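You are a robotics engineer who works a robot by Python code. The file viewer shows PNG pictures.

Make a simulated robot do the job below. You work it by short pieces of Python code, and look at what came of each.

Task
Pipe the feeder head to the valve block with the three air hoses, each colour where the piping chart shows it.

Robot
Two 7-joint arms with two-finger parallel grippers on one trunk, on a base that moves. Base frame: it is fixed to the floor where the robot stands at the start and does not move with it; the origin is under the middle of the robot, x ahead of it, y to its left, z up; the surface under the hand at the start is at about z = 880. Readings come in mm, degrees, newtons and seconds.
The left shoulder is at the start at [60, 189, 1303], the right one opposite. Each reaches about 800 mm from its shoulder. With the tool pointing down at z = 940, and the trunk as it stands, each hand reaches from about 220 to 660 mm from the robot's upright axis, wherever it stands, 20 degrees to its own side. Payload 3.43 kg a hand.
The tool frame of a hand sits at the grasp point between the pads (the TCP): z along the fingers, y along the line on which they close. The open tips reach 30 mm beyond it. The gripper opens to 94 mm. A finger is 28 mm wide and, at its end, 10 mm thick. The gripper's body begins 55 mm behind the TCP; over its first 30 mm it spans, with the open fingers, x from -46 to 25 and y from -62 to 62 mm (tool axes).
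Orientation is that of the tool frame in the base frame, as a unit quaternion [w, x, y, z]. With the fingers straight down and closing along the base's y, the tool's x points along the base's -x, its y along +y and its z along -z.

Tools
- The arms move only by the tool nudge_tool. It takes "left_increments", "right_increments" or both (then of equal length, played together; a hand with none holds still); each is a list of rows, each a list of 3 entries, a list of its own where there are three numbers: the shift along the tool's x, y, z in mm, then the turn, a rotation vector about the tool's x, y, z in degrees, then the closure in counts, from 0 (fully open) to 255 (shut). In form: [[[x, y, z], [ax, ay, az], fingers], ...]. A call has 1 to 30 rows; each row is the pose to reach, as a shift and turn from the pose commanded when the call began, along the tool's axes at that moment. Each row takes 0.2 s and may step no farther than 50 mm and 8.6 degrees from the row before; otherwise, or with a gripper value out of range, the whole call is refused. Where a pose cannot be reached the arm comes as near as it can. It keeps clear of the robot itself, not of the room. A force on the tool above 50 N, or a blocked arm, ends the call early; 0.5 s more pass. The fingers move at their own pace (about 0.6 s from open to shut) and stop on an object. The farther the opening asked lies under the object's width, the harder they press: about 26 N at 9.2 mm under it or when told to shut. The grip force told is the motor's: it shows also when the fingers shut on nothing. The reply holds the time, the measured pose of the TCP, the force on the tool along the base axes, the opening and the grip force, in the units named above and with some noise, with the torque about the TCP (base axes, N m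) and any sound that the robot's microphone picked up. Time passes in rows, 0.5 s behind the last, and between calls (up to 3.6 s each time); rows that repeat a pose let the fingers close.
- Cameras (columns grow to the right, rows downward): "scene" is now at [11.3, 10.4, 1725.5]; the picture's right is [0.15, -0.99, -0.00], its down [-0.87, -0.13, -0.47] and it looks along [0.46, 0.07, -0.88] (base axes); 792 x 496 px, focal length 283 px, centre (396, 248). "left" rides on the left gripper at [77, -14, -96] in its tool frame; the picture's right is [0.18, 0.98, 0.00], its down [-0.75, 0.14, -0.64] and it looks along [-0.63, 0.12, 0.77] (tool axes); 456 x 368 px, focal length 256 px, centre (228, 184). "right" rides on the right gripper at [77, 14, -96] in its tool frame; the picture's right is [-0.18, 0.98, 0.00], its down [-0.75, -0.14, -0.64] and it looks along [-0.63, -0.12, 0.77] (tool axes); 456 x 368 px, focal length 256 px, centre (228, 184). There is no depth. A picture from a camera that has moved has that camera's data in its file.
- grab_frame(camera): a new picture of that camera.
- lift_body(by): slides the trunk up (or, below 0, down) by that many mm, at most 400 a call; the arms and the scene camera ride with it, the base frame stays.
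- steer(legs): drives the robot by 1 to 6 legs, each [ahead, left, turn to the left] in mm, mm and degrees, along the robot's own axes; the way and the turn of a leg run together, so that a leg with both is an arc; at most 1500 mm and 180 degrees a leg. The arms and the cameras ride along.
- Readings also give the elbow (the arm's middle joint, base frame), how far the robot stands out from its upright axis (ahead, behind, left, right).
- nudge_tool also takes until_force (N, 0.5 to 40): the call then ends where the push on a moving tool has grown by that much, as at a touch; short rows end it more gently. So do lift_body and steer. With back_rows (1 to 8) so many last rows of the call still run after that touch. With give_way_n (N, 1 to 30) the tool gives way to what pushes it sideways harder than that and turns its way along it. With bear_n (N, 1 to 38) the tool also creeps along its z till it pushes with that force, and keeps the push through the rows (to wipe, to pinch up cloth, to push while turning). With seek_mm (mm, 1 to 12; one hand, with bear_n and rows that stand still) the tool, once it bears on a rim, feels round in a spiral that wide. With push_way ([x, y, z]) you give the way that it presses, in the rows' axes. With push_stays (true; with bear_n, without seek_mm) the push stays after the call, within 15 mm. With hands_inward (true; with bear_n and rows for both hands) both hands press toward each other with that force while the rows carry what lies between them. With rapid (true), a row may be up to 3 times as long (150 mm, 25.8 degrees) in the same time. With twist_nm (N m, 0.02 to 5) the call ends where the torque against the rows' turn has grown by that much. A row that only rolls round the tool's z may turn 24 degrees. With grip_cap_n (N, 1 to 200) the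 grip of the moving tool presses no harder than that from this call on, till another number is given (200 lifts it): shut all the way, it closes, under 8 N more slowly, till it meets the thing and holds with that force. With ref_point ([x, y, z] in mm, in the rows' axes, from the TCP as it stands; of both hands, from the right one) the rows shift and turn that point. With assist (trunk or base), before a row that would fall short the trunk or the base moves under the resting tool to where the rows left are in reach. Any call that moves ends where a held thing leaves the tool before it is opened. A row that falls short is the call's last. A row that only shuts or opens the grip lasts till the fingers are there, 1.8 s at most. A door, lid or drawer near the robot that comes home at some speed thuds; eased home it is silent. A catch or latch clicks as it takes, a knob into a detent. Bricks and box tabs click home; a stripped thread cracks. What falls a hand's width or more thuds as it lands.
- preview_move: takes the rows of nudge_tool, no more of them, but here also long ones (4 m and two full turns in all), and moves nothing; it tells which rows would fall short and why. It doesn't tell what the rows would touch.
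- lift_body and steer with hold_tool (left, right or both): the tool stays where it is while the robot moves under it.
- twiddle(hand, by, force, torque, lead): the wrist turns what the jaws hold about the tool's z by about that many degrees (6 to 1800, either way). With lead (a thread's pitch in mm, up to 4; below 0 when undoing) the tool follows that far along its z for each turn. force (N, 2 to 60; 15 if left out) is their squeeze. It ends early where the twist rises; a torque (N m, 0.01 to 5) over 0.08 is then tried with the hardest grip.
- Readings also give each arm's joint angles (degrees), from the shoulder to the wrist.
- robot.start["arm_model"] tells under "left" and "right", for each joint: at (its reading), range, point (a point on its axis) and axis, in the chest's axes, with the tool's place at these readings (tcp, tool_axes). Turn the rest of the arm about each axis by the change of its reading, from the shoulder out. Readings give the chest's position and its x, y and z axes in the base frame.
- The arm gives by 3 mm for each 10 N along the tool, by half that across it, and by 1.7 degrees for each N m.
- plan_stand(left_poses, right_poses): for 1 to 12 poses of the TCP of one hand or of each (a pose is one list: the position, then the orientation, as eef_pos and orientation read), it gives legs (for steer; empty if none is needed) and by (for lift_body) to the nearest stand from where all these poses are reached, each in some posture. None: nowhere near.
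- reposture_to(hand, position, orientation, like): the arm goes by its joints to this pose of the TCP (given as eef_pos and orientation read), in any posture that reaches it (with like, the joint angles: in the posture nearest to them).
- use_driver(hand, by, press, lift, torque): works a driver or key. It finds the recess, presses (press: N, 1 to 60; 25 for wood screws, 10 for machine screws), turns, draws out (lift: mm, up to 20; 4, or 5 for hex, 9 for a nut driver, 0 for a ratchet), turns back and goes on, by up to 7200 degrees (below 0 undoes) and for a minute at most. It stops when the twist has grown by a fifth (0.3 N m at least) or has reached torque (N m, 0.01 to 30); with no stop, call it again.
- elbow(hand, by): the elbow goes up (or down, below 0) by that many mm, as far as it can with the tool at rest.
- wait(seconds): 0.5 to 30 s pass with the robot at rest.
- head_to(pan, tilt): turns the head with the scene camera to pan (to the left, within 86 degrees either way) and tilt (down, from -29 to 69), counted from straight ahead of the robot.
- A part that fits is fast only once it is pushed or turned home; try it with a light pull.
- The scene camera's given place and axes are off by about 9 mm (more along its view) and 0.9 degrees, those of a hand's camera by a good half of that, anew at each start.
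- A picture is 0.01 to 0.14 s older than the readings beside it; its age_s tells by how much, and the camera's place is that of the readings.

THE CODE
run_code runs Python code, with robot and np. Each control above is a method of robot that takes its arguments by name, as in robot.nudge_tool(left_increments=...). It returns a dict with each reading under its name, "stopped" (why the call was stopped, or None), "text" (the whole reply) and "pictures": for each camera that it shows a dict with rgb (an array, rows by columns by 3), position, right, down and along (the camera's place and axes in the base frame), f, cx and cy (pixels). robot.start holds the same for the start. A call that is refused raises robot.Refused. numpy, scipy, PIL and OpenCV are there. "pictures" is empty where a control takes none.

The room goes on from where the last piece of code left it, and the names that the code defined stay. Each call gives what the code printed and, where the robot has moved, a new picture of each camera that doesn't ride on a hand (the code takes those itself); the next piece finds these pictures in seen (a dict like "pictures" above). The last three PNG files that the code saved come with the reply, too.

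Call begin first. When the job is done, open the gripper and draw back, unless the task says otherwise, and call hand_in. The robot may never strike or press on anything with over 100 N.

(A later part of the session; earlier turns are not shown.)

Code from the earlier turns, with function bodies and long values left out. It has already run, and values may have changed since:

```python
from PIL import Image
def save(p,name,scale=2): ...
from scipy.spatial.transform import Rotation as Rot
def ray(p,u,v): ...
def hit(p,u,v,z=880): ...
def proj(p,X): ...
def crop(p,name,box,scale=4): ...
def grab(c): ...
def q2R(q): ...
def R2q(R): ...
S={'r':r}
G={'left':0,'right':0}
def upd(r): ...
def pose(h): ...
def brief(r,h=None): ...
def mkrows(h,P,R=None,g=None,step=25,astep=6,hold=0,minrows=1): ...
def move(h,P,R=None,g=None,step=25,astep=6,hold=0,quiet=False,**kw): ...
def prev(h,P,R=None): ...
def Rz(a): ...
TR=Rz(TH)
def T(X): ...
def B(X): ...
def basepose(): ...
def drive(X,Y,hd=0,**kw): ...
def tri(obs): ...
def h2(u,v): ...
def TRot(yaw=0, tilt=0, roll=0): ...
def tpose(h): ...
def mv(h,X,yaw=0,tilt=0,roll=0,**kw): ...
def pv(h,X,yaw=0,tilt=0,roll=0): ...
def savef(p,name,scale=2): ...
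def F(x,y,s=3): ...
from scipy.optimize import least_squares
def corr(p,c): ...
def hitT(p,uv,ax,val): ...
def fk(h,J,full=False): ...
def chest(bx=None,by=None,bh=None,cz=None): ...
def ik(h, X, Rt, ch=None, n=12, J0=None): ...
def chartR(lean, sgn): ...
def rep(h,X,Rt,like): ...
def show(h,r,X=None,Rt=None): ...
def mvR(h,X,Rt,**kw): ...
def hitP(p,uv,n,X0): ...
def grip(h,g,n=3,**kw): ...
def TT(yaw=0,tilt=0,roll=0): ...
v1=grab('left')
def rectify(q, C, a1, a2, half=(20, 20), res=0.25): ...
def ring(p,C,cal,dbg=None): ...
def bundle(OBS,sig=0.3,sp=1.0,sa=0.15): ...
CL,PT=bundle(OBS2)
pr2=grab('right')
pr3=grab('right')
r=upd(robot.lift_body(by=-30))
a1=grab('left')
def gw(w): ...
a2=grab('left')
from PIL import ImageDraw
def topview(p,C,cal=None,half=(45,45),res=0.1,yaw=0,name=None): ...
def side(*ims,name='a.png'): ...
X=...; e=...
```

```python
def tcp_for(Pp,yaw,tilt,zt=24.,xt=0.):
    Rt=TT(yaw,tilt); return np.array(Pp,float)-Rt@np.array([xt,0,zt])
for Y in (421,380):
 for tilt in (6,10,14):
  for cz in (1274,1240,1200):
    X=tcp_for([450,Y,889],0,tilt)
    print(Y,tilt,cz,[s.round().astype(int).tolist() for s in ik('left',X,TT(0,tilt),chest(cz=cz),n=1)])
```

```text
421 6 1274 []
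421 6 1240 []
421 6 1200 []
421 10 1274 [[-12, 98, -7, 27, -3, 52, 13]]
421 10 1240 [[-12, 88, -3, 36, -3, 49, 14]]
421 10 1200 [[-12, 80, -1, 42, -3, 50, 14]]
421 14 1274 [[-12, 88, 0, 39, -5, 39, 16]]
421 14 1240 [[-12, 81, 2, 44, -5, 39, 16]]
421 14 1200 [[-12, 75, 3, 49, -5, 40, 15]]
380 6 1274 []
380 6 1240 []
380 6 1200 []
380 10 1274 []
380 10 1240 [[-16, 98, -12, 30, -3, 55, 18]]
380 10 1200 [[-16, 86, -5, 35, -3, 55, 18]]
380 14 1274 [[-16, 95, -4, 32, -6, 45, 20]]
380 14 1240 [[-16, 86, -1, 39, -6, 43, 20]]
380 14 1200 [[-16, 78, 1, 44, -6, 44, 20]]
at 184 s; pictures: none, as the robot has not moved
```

```python
r=upd(robot.lift_body(by=-20)); print(r['chest position'])
Xp=tcp_for([450,421,889],0,10)
print(Xp)
mv('left',Xp+[0,0,22],0,10,g=gw(31),hold=2)
a3=grab('left'); savef(a3,'a.png',3)
topview(a3,[450,420,889.5],name='b.png')
print(S['r']['left_elbow'],T(S['r']['left_elbow']))
```

```text
[821.5, 439.9, 1254.2]
[445.83244374 421.         912.63538607]
left T [446.9 421.6 935.2] err [1.1 0.6 0.6] aerr [-0.1 -0.  -0.5] F [ 0.8 -0.7 -0.6] w 30.7 gf 0.0 J [-12, 83, 3, 35, -2, 49, 13]
[842.7, 51.2, 1251.2] [ 163.58228287  471.05325254 1251.2       ]
at 185 s; pictures: scene, a.png, b.png
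```

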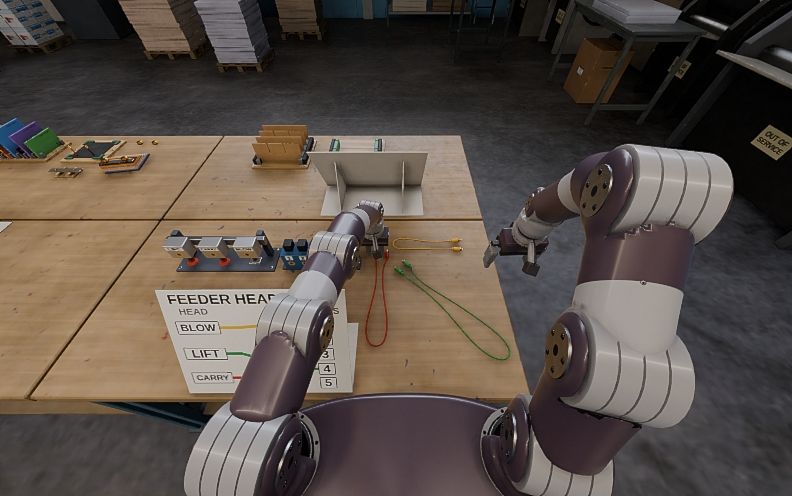

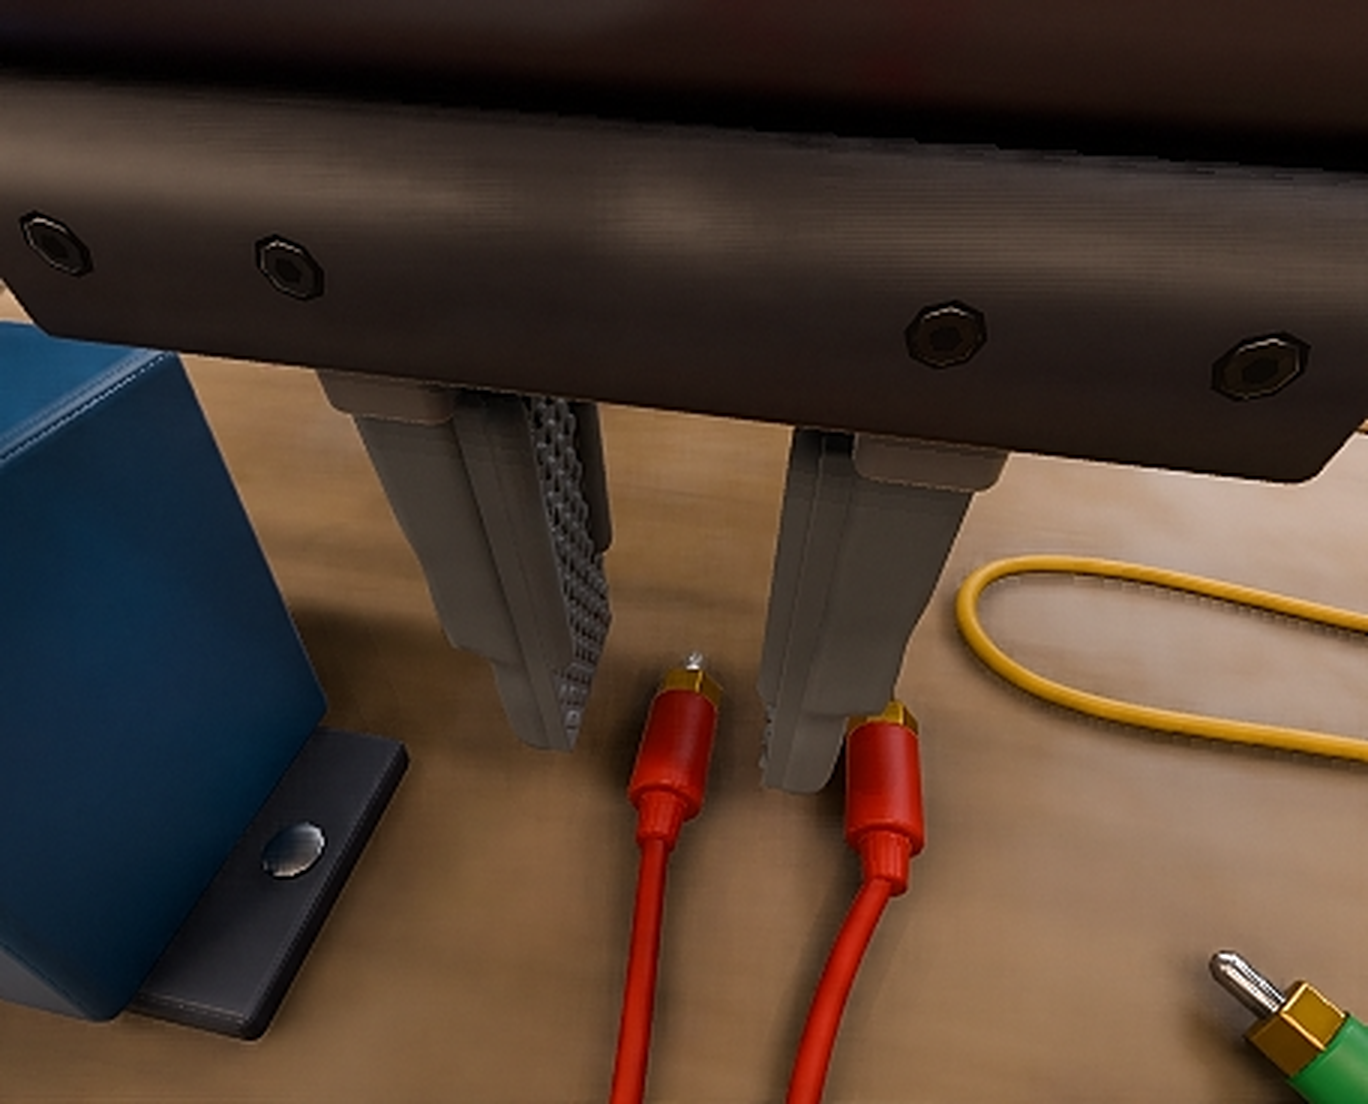

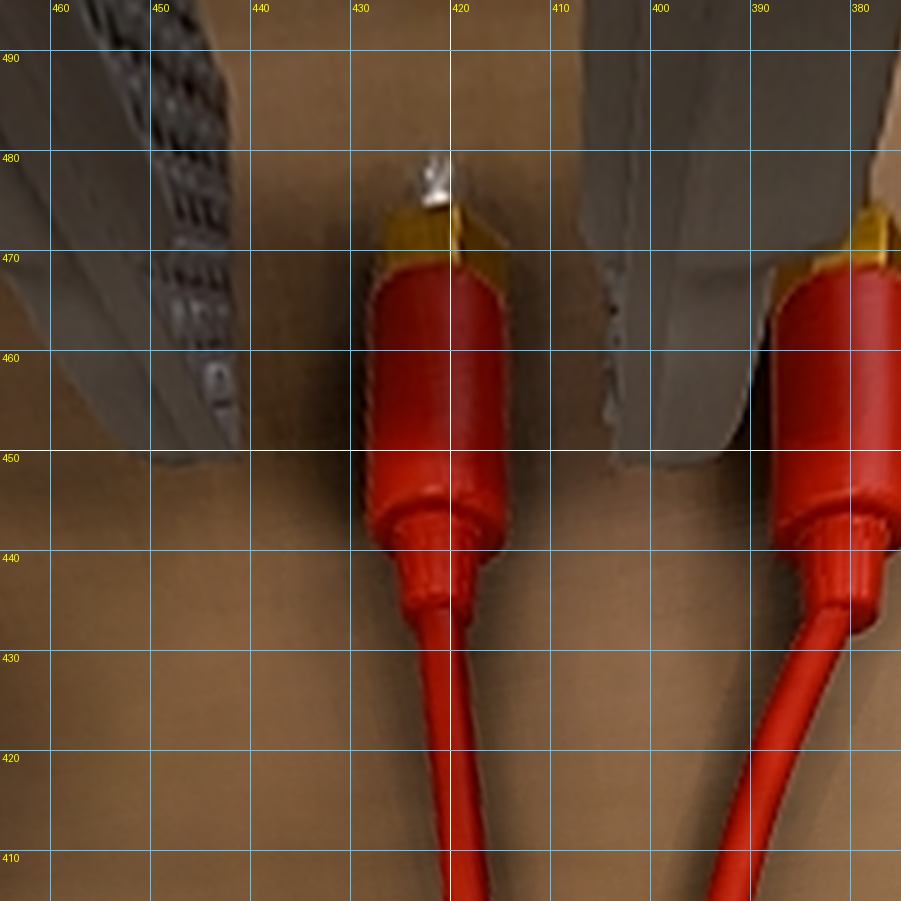

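```python
def rel(h,d,g=None,step=3,hold=0,rot=None,astep=4,**kw):
    p,R=tpose(h); dd=R.T@np.array(d,float); rv=np.zeros(3) if rot is None else R.T@np.array(rot,float)
    if g is not None: G[h]=g
    n=int(max(1,np.ceil(np.linalg.norm(dd)/step),np.ceil(np.linalg.norm(rv)/astep)))
    rows=[[(dd*i/n).tolist(),(rv*i/n).tolist(),int(G[h])] for i in range(1,n+1)]; rows+=[rows[-1]]*hold
    r=upd(robot.nudge_tool(**{h+'_increments':rows},**kw)); show(h,r); return r
rel('left',[0,0,-15],step=3,until_force=3)
r=rel('left',[0,0,-12],step=1,until_force=3)
r=upd(robot.wait(seconds=0.5)); show('left',r)
a4=grab('left'); savef(a4,'a.png',3)
print(T(S['r']['left_elbow']))
```

```text
left T [445.3 422.4 921.6]  F [-0.1  0.2 -0.2] M [-0.02  0.01 -0.03] w 30.7 gf 0.1 J [-12, 86, 3, 33, -2, 48, 13]
left T [444.2 422.  910.9]  F [-0.4  0.5  1.7] M [0.01 0.   0.05] w 30.7 gf 0.1 J [-12, 88, 2, 32, -2, 49, 13]
STOPPED stopped in row 11 (left hand): the force on the tool changed by as much as was asked; the commanded pose now lies on the row's line, as far along as the tool got
  >> ["stopped in row 11 (left hand): the force on the tool changed by as much as was asked; the commanded pose now lies on the row's line, as far along as the tool got"]
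left T [445.5 420.9 912. ]  F [-0.6  0.5  0.6] M [-0.01  0.02  0.  ] w 30.7 gf 0.0 J [-12, 88, 2, 31, -3, 49, 13]
[ 165.66115802  474.42642288 1224.6       ]
at 190 s; pictures: scene, a.png
```

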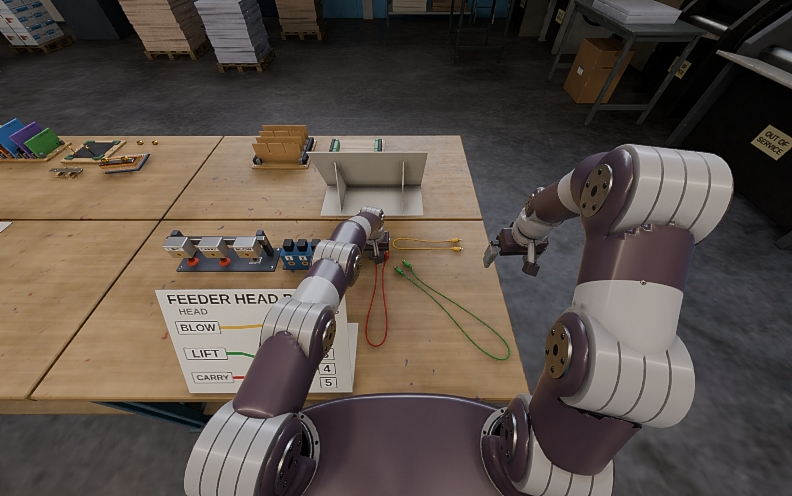

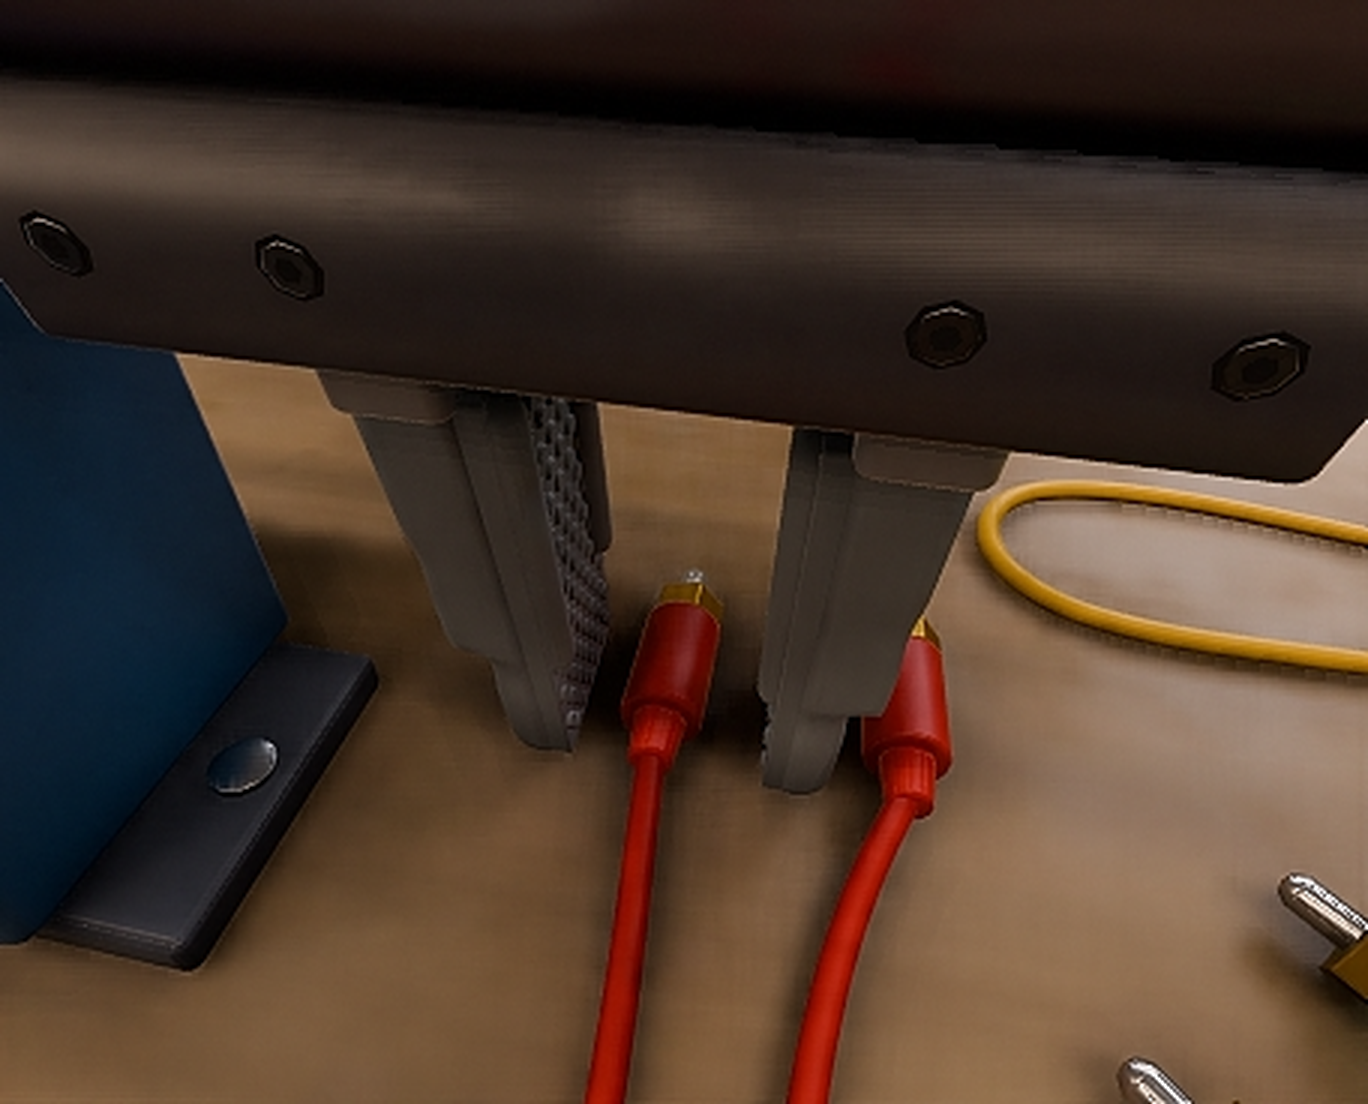

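```python
rel('left',[0,0,0.4])
grip('left',gw(18))
grip('left',255,n=4)
gp=tpose('left')
a5=grab('left')
rel('left',[0,0,30],step=4)
a6=grab('left')
def cropf(p,box,s=6):
    im=Image.fromarray(p['rgb'][::-1,::-1]).crop(box); return im.resize((im.width*s,im.height*s),Image.BICUBIC)
side(cropf(a5,(170,140,290,300)),cropf(a6,(170,140,290,300)))
```

```text
left T [444.4 419.9 913.4]  F [0.5 0.4 0.3] M [-0.   -0.03  0.04] w 30.7 gf 0.1 J [-12, 88, 2, 32, -2, 49, 13]
left T [444.  420.3 913.2]  F [ 0.2  0.4 -0. ] M [ 0.02 -0.   -0.04] w 17.9 gf 0.0 J [-12, 88, 2, 32, -3, 49, 13]
left T [444.7 420.4 912.3]  F [ 0.2 -0.  -0. ] M [-0.   -0.02 -0.01] w 12.9 gf 25.9 J [-12, 88, 2, 32, -3, 49, 13]
left T [444.2 421.  943.1]  F [-0.2  0.1 -0.1] M [ 0.01 -0.02  0.  ] w 12.9 gf 25.8 J [-12, 81, 4, 37, -3, 48, 13]
at 195 s; pictures: scene, a.png
```

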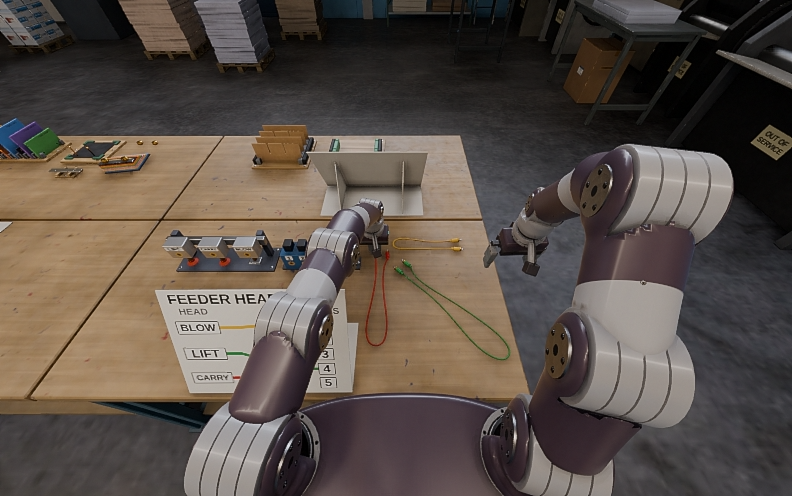

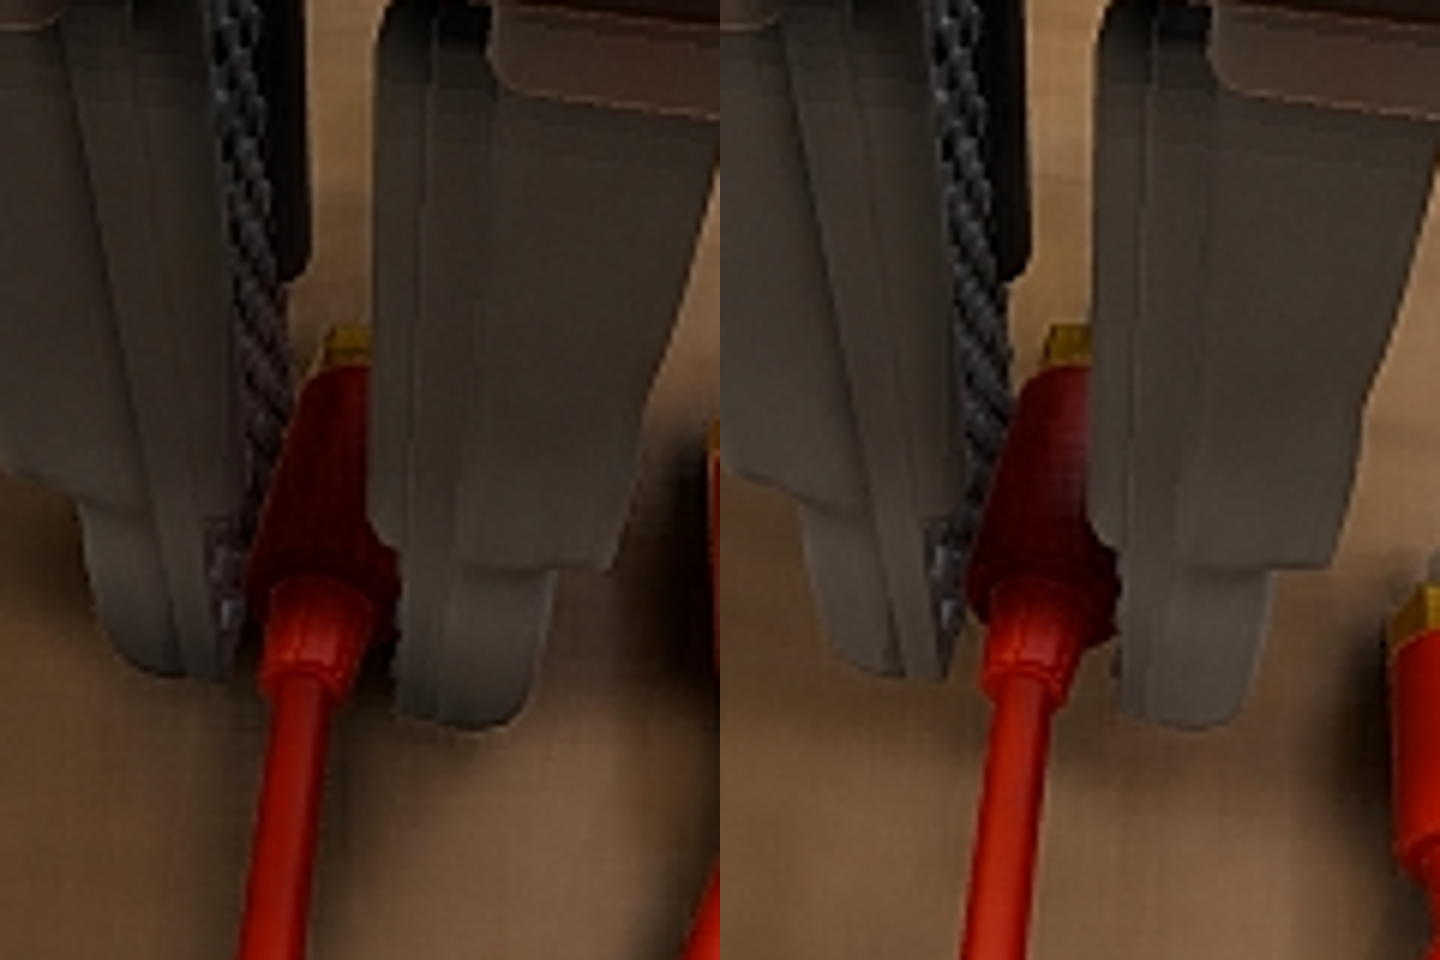

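```python
def camtool(p):
    # tool pose that belongs to a left picture (table frame)
    M=np.stack([p['right'],p['down'],p['along']],1); U,_,Vt=np.linalg.svd(M); M=U@Vt
    Rt=M@MOUNT_R.T; return T(p['position']-Rt@MOUNT_P),TR.T@Rt
p,R=pose('left'); M=np.stack([a6['right'],a6['down'],a6['along']],1); U,_,Vt=np.linalg.svd(M)
MOUNT_R=R.T@(U@Vt); MOUNT_P=R.T@(a6['position']-p); print(MOUNT_P,MOUNT_R.round(3))
tp,tR=camtool(a4); tipW=hitT(corr(a4,CL),F(694,571),2,889); print(tp,tipW,'tool',tR.T@(tipW-tp))
rearW=hitT(corr(a4,CL),F(650,768),2,889); print(rearW,tR.T@(rearW-tp))
TIP=tR.T@(tipW-tp); TIP[1]=0
PYAW=-0.76
PORT={k:PT[k].copy() for k in ['V1','V2','V3','V4','V5','LIFT','CARRY','BLOW']}
NIN=Rz(PYAW)@np.array([1,0,0.])
def tcp_at(port,gap,tilt=10,tip=None): return PORT[port]-gap*NIN-TT(PYAW,tilt)@(TIP if tip is None else tip)
print(tcp_at('V3',12))
mv('left',[400,425,1030],0,10,step=10)
mv('left',[330,450,1030],0,10,step=10)
mv('left',[330,609,1010],PYAW,10,step=10)
mv('left',tcp_at('V3',12),PYAW,10,step=6,until_force=4)
b1=grab('left'); savef(b1,'a.png',3)
```

```text
[ 77.20252358 -14.39927161 -97.67579705] [[ 0.186 -0.752 -0.632]
 [ 0.983  0.142  0.12 ]
 [-0.    -0.644  0.765]]
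[445.79362648 419.18201397 911.2976301 ] [480.05322488 421.38627637 889.        ] tool [-29.96815623   2.54786266  27.77014893]
[432.69531664 420.66179594 889.        ] [16.69714899  1.35503279 19.75623662]
[344.57259691 609.47961334 949.93129958]
left T [ 398.5  424.3 1029.9] err [-1.5 -0.7 -0.1] aerr [-0.  -0.1 -0.1] F [ 0.2 -0.9  0.6] w 12.9 gf 26.4 J [-13, 54, 14, 61, -3, 41, 15]
left T [ 331.7  451.2 1030.5] err [1.7 1.2 0.5] aerr [ 0.  -0.1  0.5] F [0.1 1.  0.4] w 12.9 gf 26.2 J [-11, 38, 24, 80, -4, 28, 15]
left T [ 331.7  607.4 1011. ] err [ 1.7 -1.6  1. ] aerr [ 0.2  0.3 -0.1] F [-0.1  0.4 -0.4] w 12.9 gf 26.4 J [9, 40, 25, 79, 4, 26, -13]
left T [342.6 608.9 947.7] err [-2.  -0.5 -2.2] aerr [-0.  -0.2 -0.1] F [-0.3 -0.1  0.3] w 12.9 gf 26.0 J [9, 50, 26, 72, 5, 22, -14]
at 207 s; pictures: scene, a.png
```

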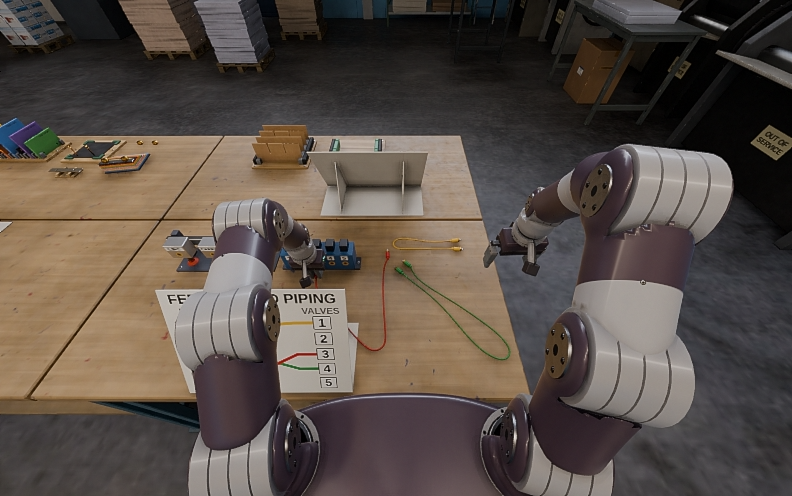

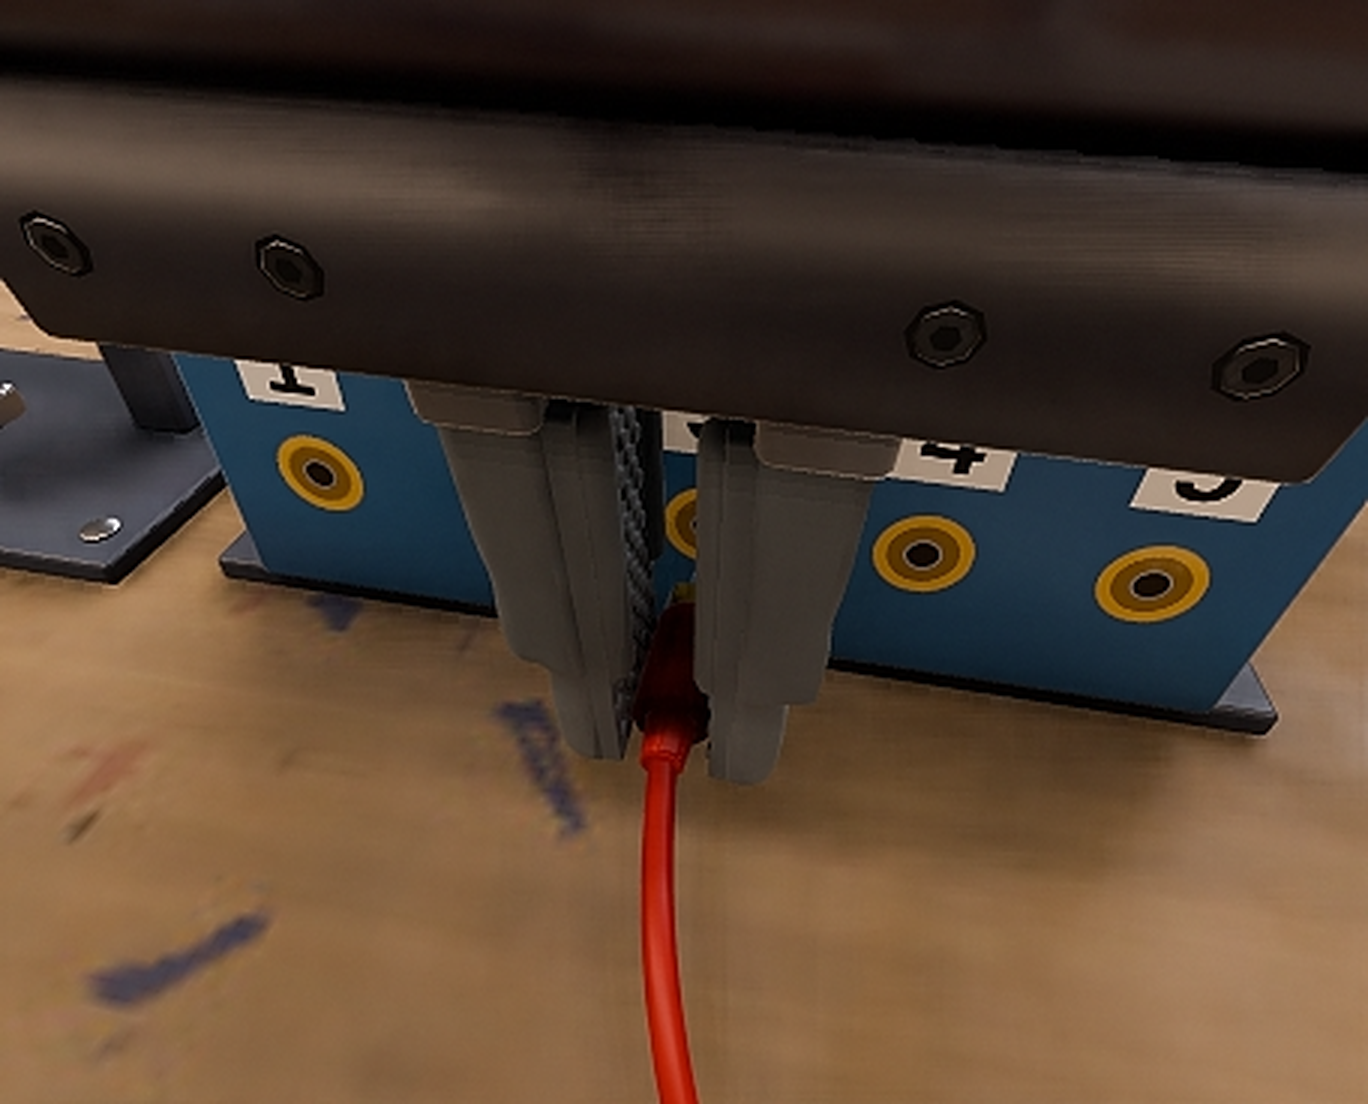

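```python
def camM(q): return np.stack([q['right'],q['down'],q['along']],1)
def tipcam_from(p,tipW,tR_y0=True):
    # pin tip in corrected-camera axes, put on the tool's mid-plane
    q=corr(p,CL); tp,tR=camtool(p); t=tR.T@(np.array(tipW)-tp); t[1]=YMID
    return camM(q).T@(B(tp+tR@t)-q['position']),t
MOUNT_P=np.array([77,-14,-96.]); YMID=0
for pic,uv in [(a5,F(663.5,765)),(a4,F(650,768))]:
    tp,tR=camtool(pic); w=hitT(corr(pic,CL),uv,2,889); print('relief end',tR.T@(w-tp))
TC,TIP=tipcam_from(a4,tipW); print(TC,TIP)
def locate(p,names,extra=[]):
    q=corr(p,CL); ob=[]
    for n in names:
        o=ring(p,PORT[n],CL)
        if o: ob.append((PORT[n],o[0])); print(' ring',n,np.round(o[1][:2],1),o[1][2].round(1))
    ob+=extra
    def res(x):
        qq=dict(q); qq['position']=q['position']+TR@x[:3]
        Rr=Rot.from_rotvec(TR@x[3:],degrees=True).as_matrix()
        for k in ('right','down','along'): qq[k]=Rr@q[k]
        res.q=qq
        return np.concatenate([(proj(qq,B(X))-np.array(uv))/0.25 for X,uv in ob]+[x[:3]/1.5,x[3:]/0.15])
    s=least_squares(res,np.zeros(6)); res(s.x); print(' shift',s.x.round(2),'res',(s.fun[:2*len(ob)]*0.25).round(2))
    return res.q
def tip_off(p,port,names,extra=[]):
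    q=locate(p,names,extra); tip=T(q['position']+camM(q)@TC); d=Rz(PYAW).T@(PORT[port]-tip)
    print(' tip',tip.round(1),'to port (in, left, up)',d.round(1)); return d,q
d,q=tip_off(b1,'V3',['V1','V2','V4','V5'])
```

```text
relief end [15.50848488 -0.21038665 21.67711309]
relief end [16.49462541  1.7543044  21.43203367]
[ -4.93883705  -4.28653658 156.56213627] [-30.17067981   0.          29.44594598]
 ring V1 [0.8 0.3] [ 9.7 10. ]
 ring V4 [0.6 0.2] [10.  10.2]
 ring V5 [0.7 0.3] [10.  10.1]
 shift [-0.06  0.57  0.3   0.02 -0.01  0.03] res [ 0.02  0.02 -0.02 -0.08  0.02  0.06]
 tip [378.1 607.2 926. ] to port (in, left, up) [12.8  1.9  1.8]
at 207 s; pictures: none, as the robot has not moved
```

```python
def relp(h,d,**kw): return rel(h,Rz(PYAW)@np.array(d,float),**kw)
relp('left',[d[0]-4,d[1],d[2]],step=1.5,until_force=3)
b2=grab('left')
d,q=tip_off(b2,'V3',['V1','V2','V4','V5'])
side(cropf(a6,(170,140,290,300)),cropf(b2,(170,140,290,300)))
```

```text
left T [351.6 611.4 950.5]  F [-0.3 -0.6 -0.5] M [-0.01  0.02  0.01] w 12.9 gf 26.4 J [9, 52, 24, 70, 4, 24, -14]
 ring V1 [ 0.9 -0.3] [ 9.7 10.1]
 ring V4 [ 0.8 -0.1] [10.1 10.3]
 ring V5 [0.9 0. ] [10.1 10.2]
 shift [ 0.02  0.69 -0.12 -0.02  0.    0.07] res [ 0.01 -0.03 -0.02 -0.03  0.02  0.05]
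 tip [386.3 608.9 928.5] to port (in, left, up) [ 4.6  0.  -0.7]
at 209 s; pictures: scene, a.png
```

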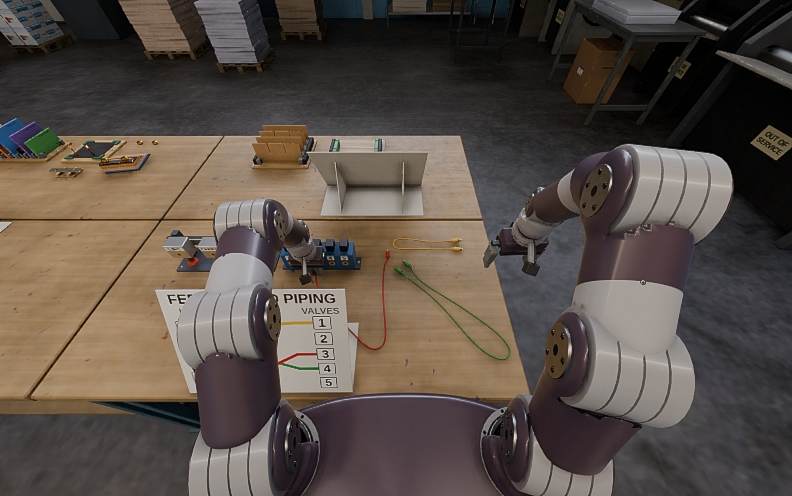

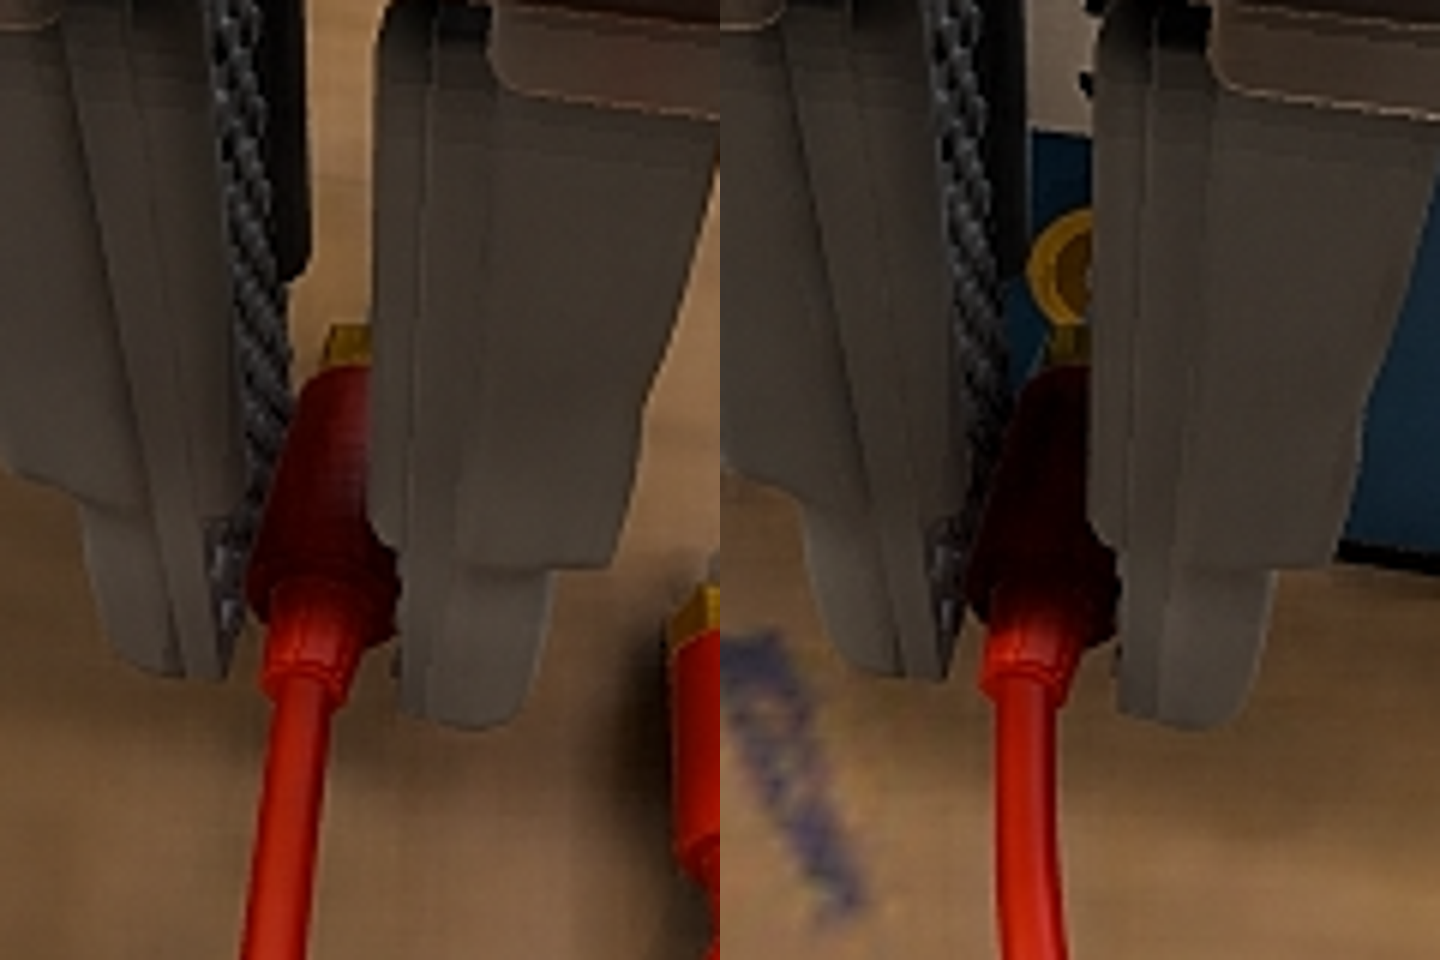

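```python
relp('left',[0,0,-0.6])
r=relp('left',[16,0,0],step=0.8,until_force=5)
b3=grab('left')
d,q=tip_off(b3,'V3',['V1','V2','V4','V5'])
side(cropf(b2,(170,140,290,300)),cropf(b3,(170,140,290,300)))
```

```text
left T [352.1 611.7 948.2]  F [-0.4  0.4  0.5] M [-0.    0.01  0.02] w 12.9 gf 26.5 J [9, 52, 24, 70, 4, 24, -14]
left T [356.5 610.3 949.5]  F [-0.4 -0.9 -1.3] M [ 0.02 -0.01 -0.05] w 12.9 gf 26.3 J [9, 53, 24, 69, 4, 25, -14]
STOPPED stopped in row 9 (left hand): the force on the tool changed by as much as was asked; the commanded pose now lies on the row's line, as far along as the tool got
  >> ["stopped in row 9 (left hand): the force on the tool changed by as much as was asked; the commanded pose now lies on the row's line, as far along as the tool got"]
 ring V1 [-0.3  0. ] [ 9.9 10.1]
 ring V4 [0.6 0.2] [10.2 10.5]
 ring V5 [1.1 0.4] [10.1 10.3]
 shift [ 0.92  0.21 -0.62 -0.01 -0.    0.08] res [ 0.03 -0.03 -0.12 -0.03  0.1   0.06]
 tip [392.1 608.8 927. ] to port (in, left, up) [-1.2  0.1  0.8]
at 211 s; pictures: scene, a.png
```

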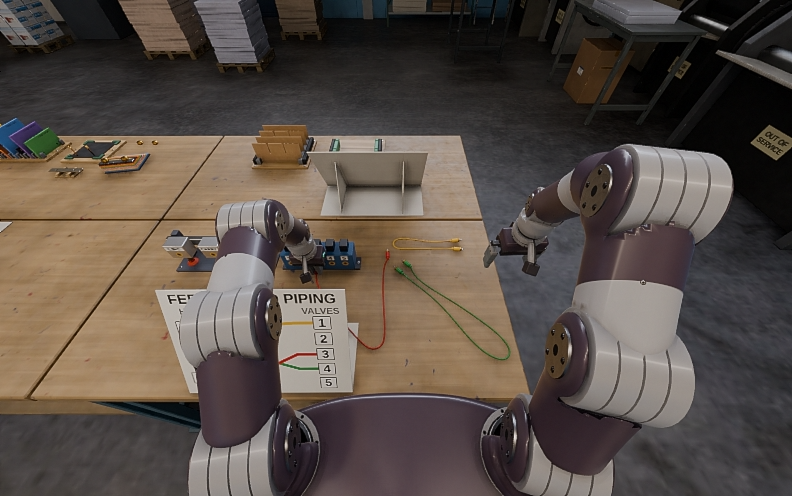

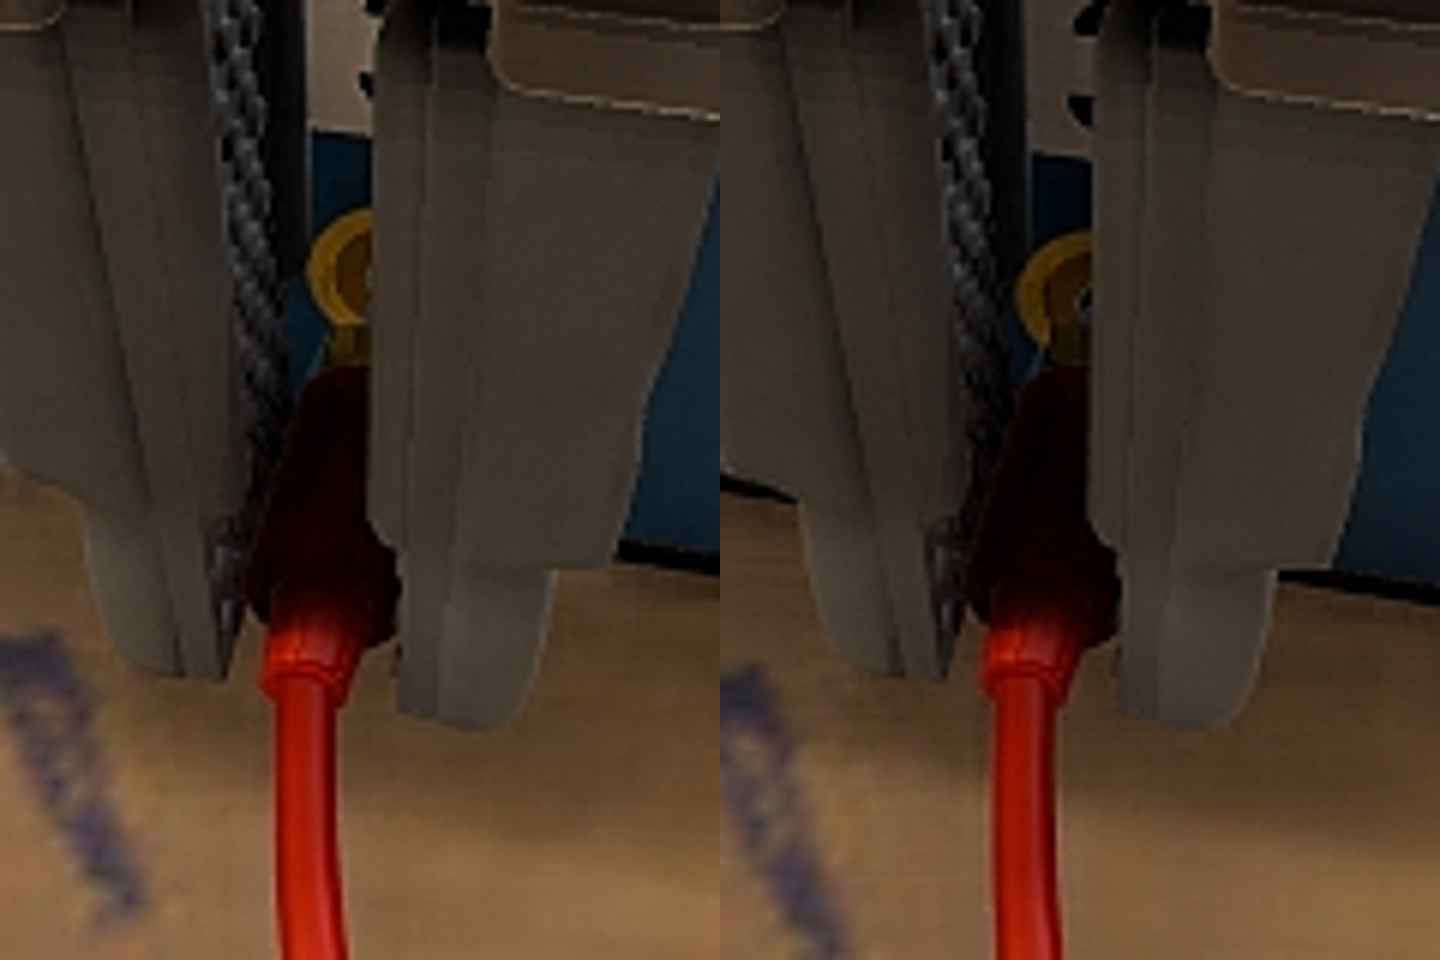

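```python
r=relp('left',[0.8,0,0],hold=4)
r=relp('left',[0,-0.4,-0.8],hold=4)
r=relp('left',[10,0,0],step=0.7,until_force=6)
b4=grab('left')
d,q=tip_off(b4,'V3',['V1','V2','V4','V5'])
side(cropf(b3,(170,140,290,300)),cropf(b4,(170,140,290,300)))
```

```text
left T [357.  610.4 949.5]  F [-1.4 -2.2 -0.1] M [-0.05  0.09 -0.06] w 12.9 gf 25.3 J [9, 53, 23, 68, 4, 25, -14]
left T [357.  610.4 949.5]  F [-1.6 -2.2  0.1] M [-0.04  0.06 -0.08] w 12.9 gf 25.9 J [9, 53, 23, 68, 4, 25, -14]
left T [358.8 611.1 949.3]  F [0.2 0.9 0.2] M [-0.01 -0.   -0.01] w 12.9 gf 26.2 J [9, 53, 23, 68, 4, 25, -13]
STOPPED stopped in row 9 (left hand): the force on the tool changed by as much as was asked; the commanded pose now lies on the row's line, as far along as the tool got
  >> ["stopped in row 9 (left hand): the force on the tool changed by as much as was asked; the commanded pose now lies on the row's line, as far along as the tool got"]
 ring V1 [-0.1  0.9] [ 9.8 10.1]
 ring V4 [0.  1.2] [10.2 10.4]
 ring V5 [0.3 1.4] [10.1 10.3]
 shift [ 0.26 -0.13  0.83 -0.05 -0.02  0.1 ] res [ 0.04 -0.04 -0.09 -0.01  0.05  0.06]
 tip [395.5 608.7 927. ] to port (in, left, up) [-4.6  0.1  0.8]
at 216 s; pictures: scene, a.png
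```

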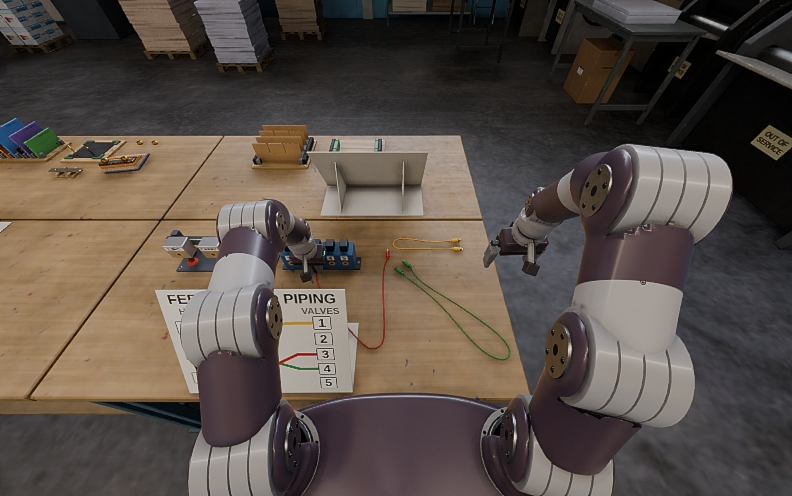

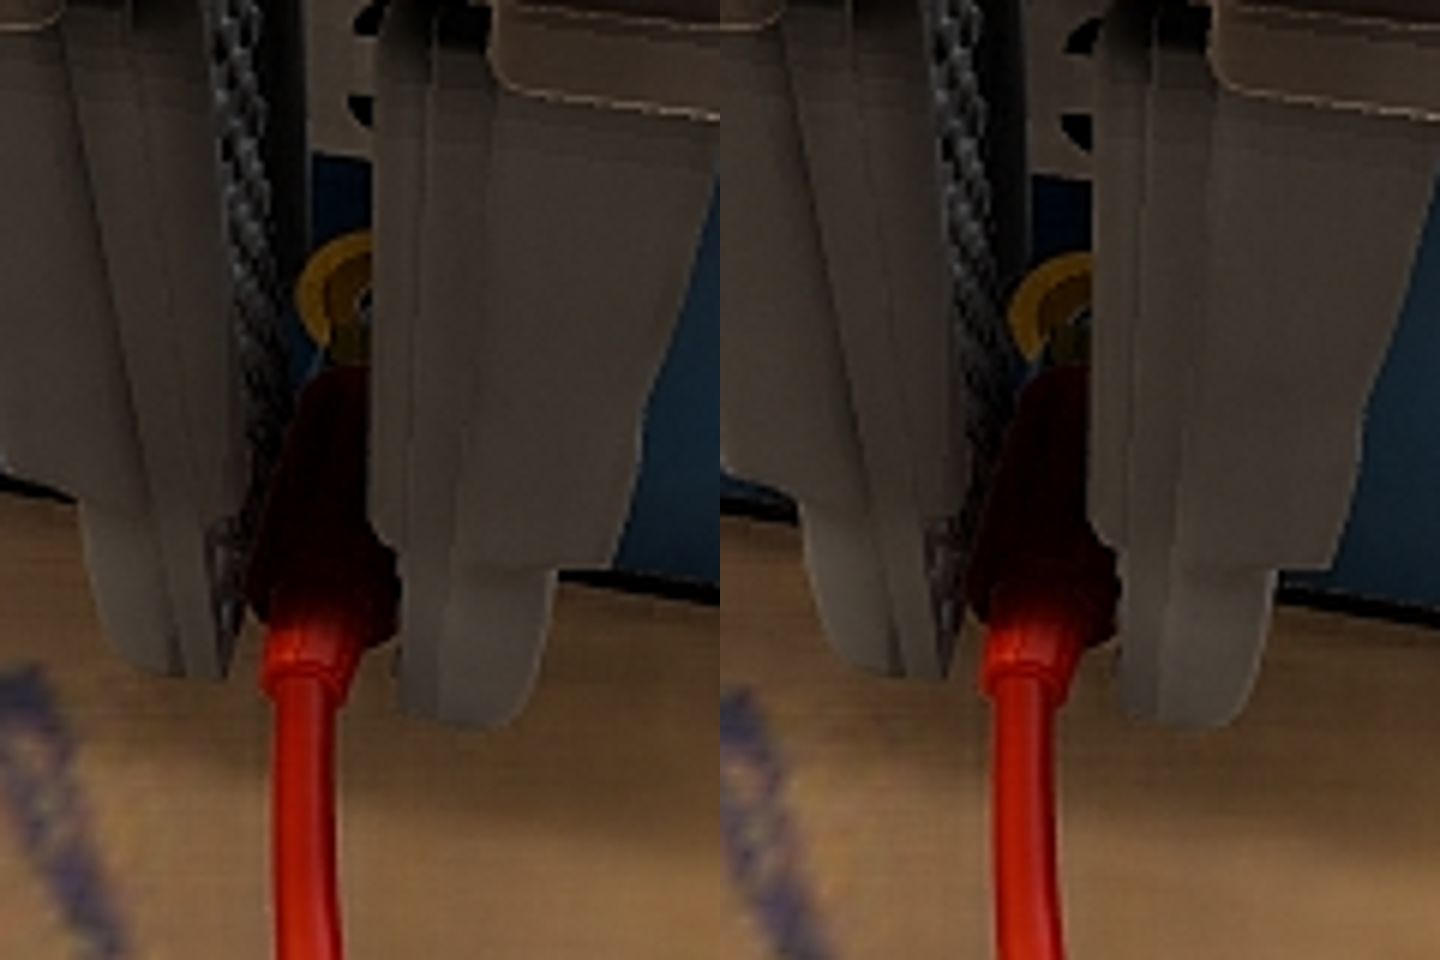

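```python
r=relp('left',[9,0,0],step=0.6,until_force=15,hold=2)
b5=grab('left')
d,q=tip_off(b5,'V3',['V1','V2','V4','V5'])
side(cropf(b4,(170,140,290,300)),cropf(b5,(170,140,290,300)))
```

```text
left T [366.6 610.3 950.1]  F [-8.7  0.3  2.1] M [0.03 0.19 0.01] w 12.9 gf 26.3 J [9, 55, 22, 66, 4, 28, -12]
  >> ['heard: snap']
 ring V1 [ 0.6 -1. ] [ 9.7 10. ]
 ring V4 [ 0.3 -0.7] [10.2 10.4]
 ring V5 [ 0.6 -0.6] [10.1 10.3]
 shift [ 0.03  0.22 -0.75  0.    0.01  0.1 ] res [ 0.04 -0.03 -0.13 -0.04  0.1   0.05]
 tip [401.  608.7 927.1] to port (in, left, up) [-10.1   0.1   0.7]
at 219 s; pictures: scene, a.png
```

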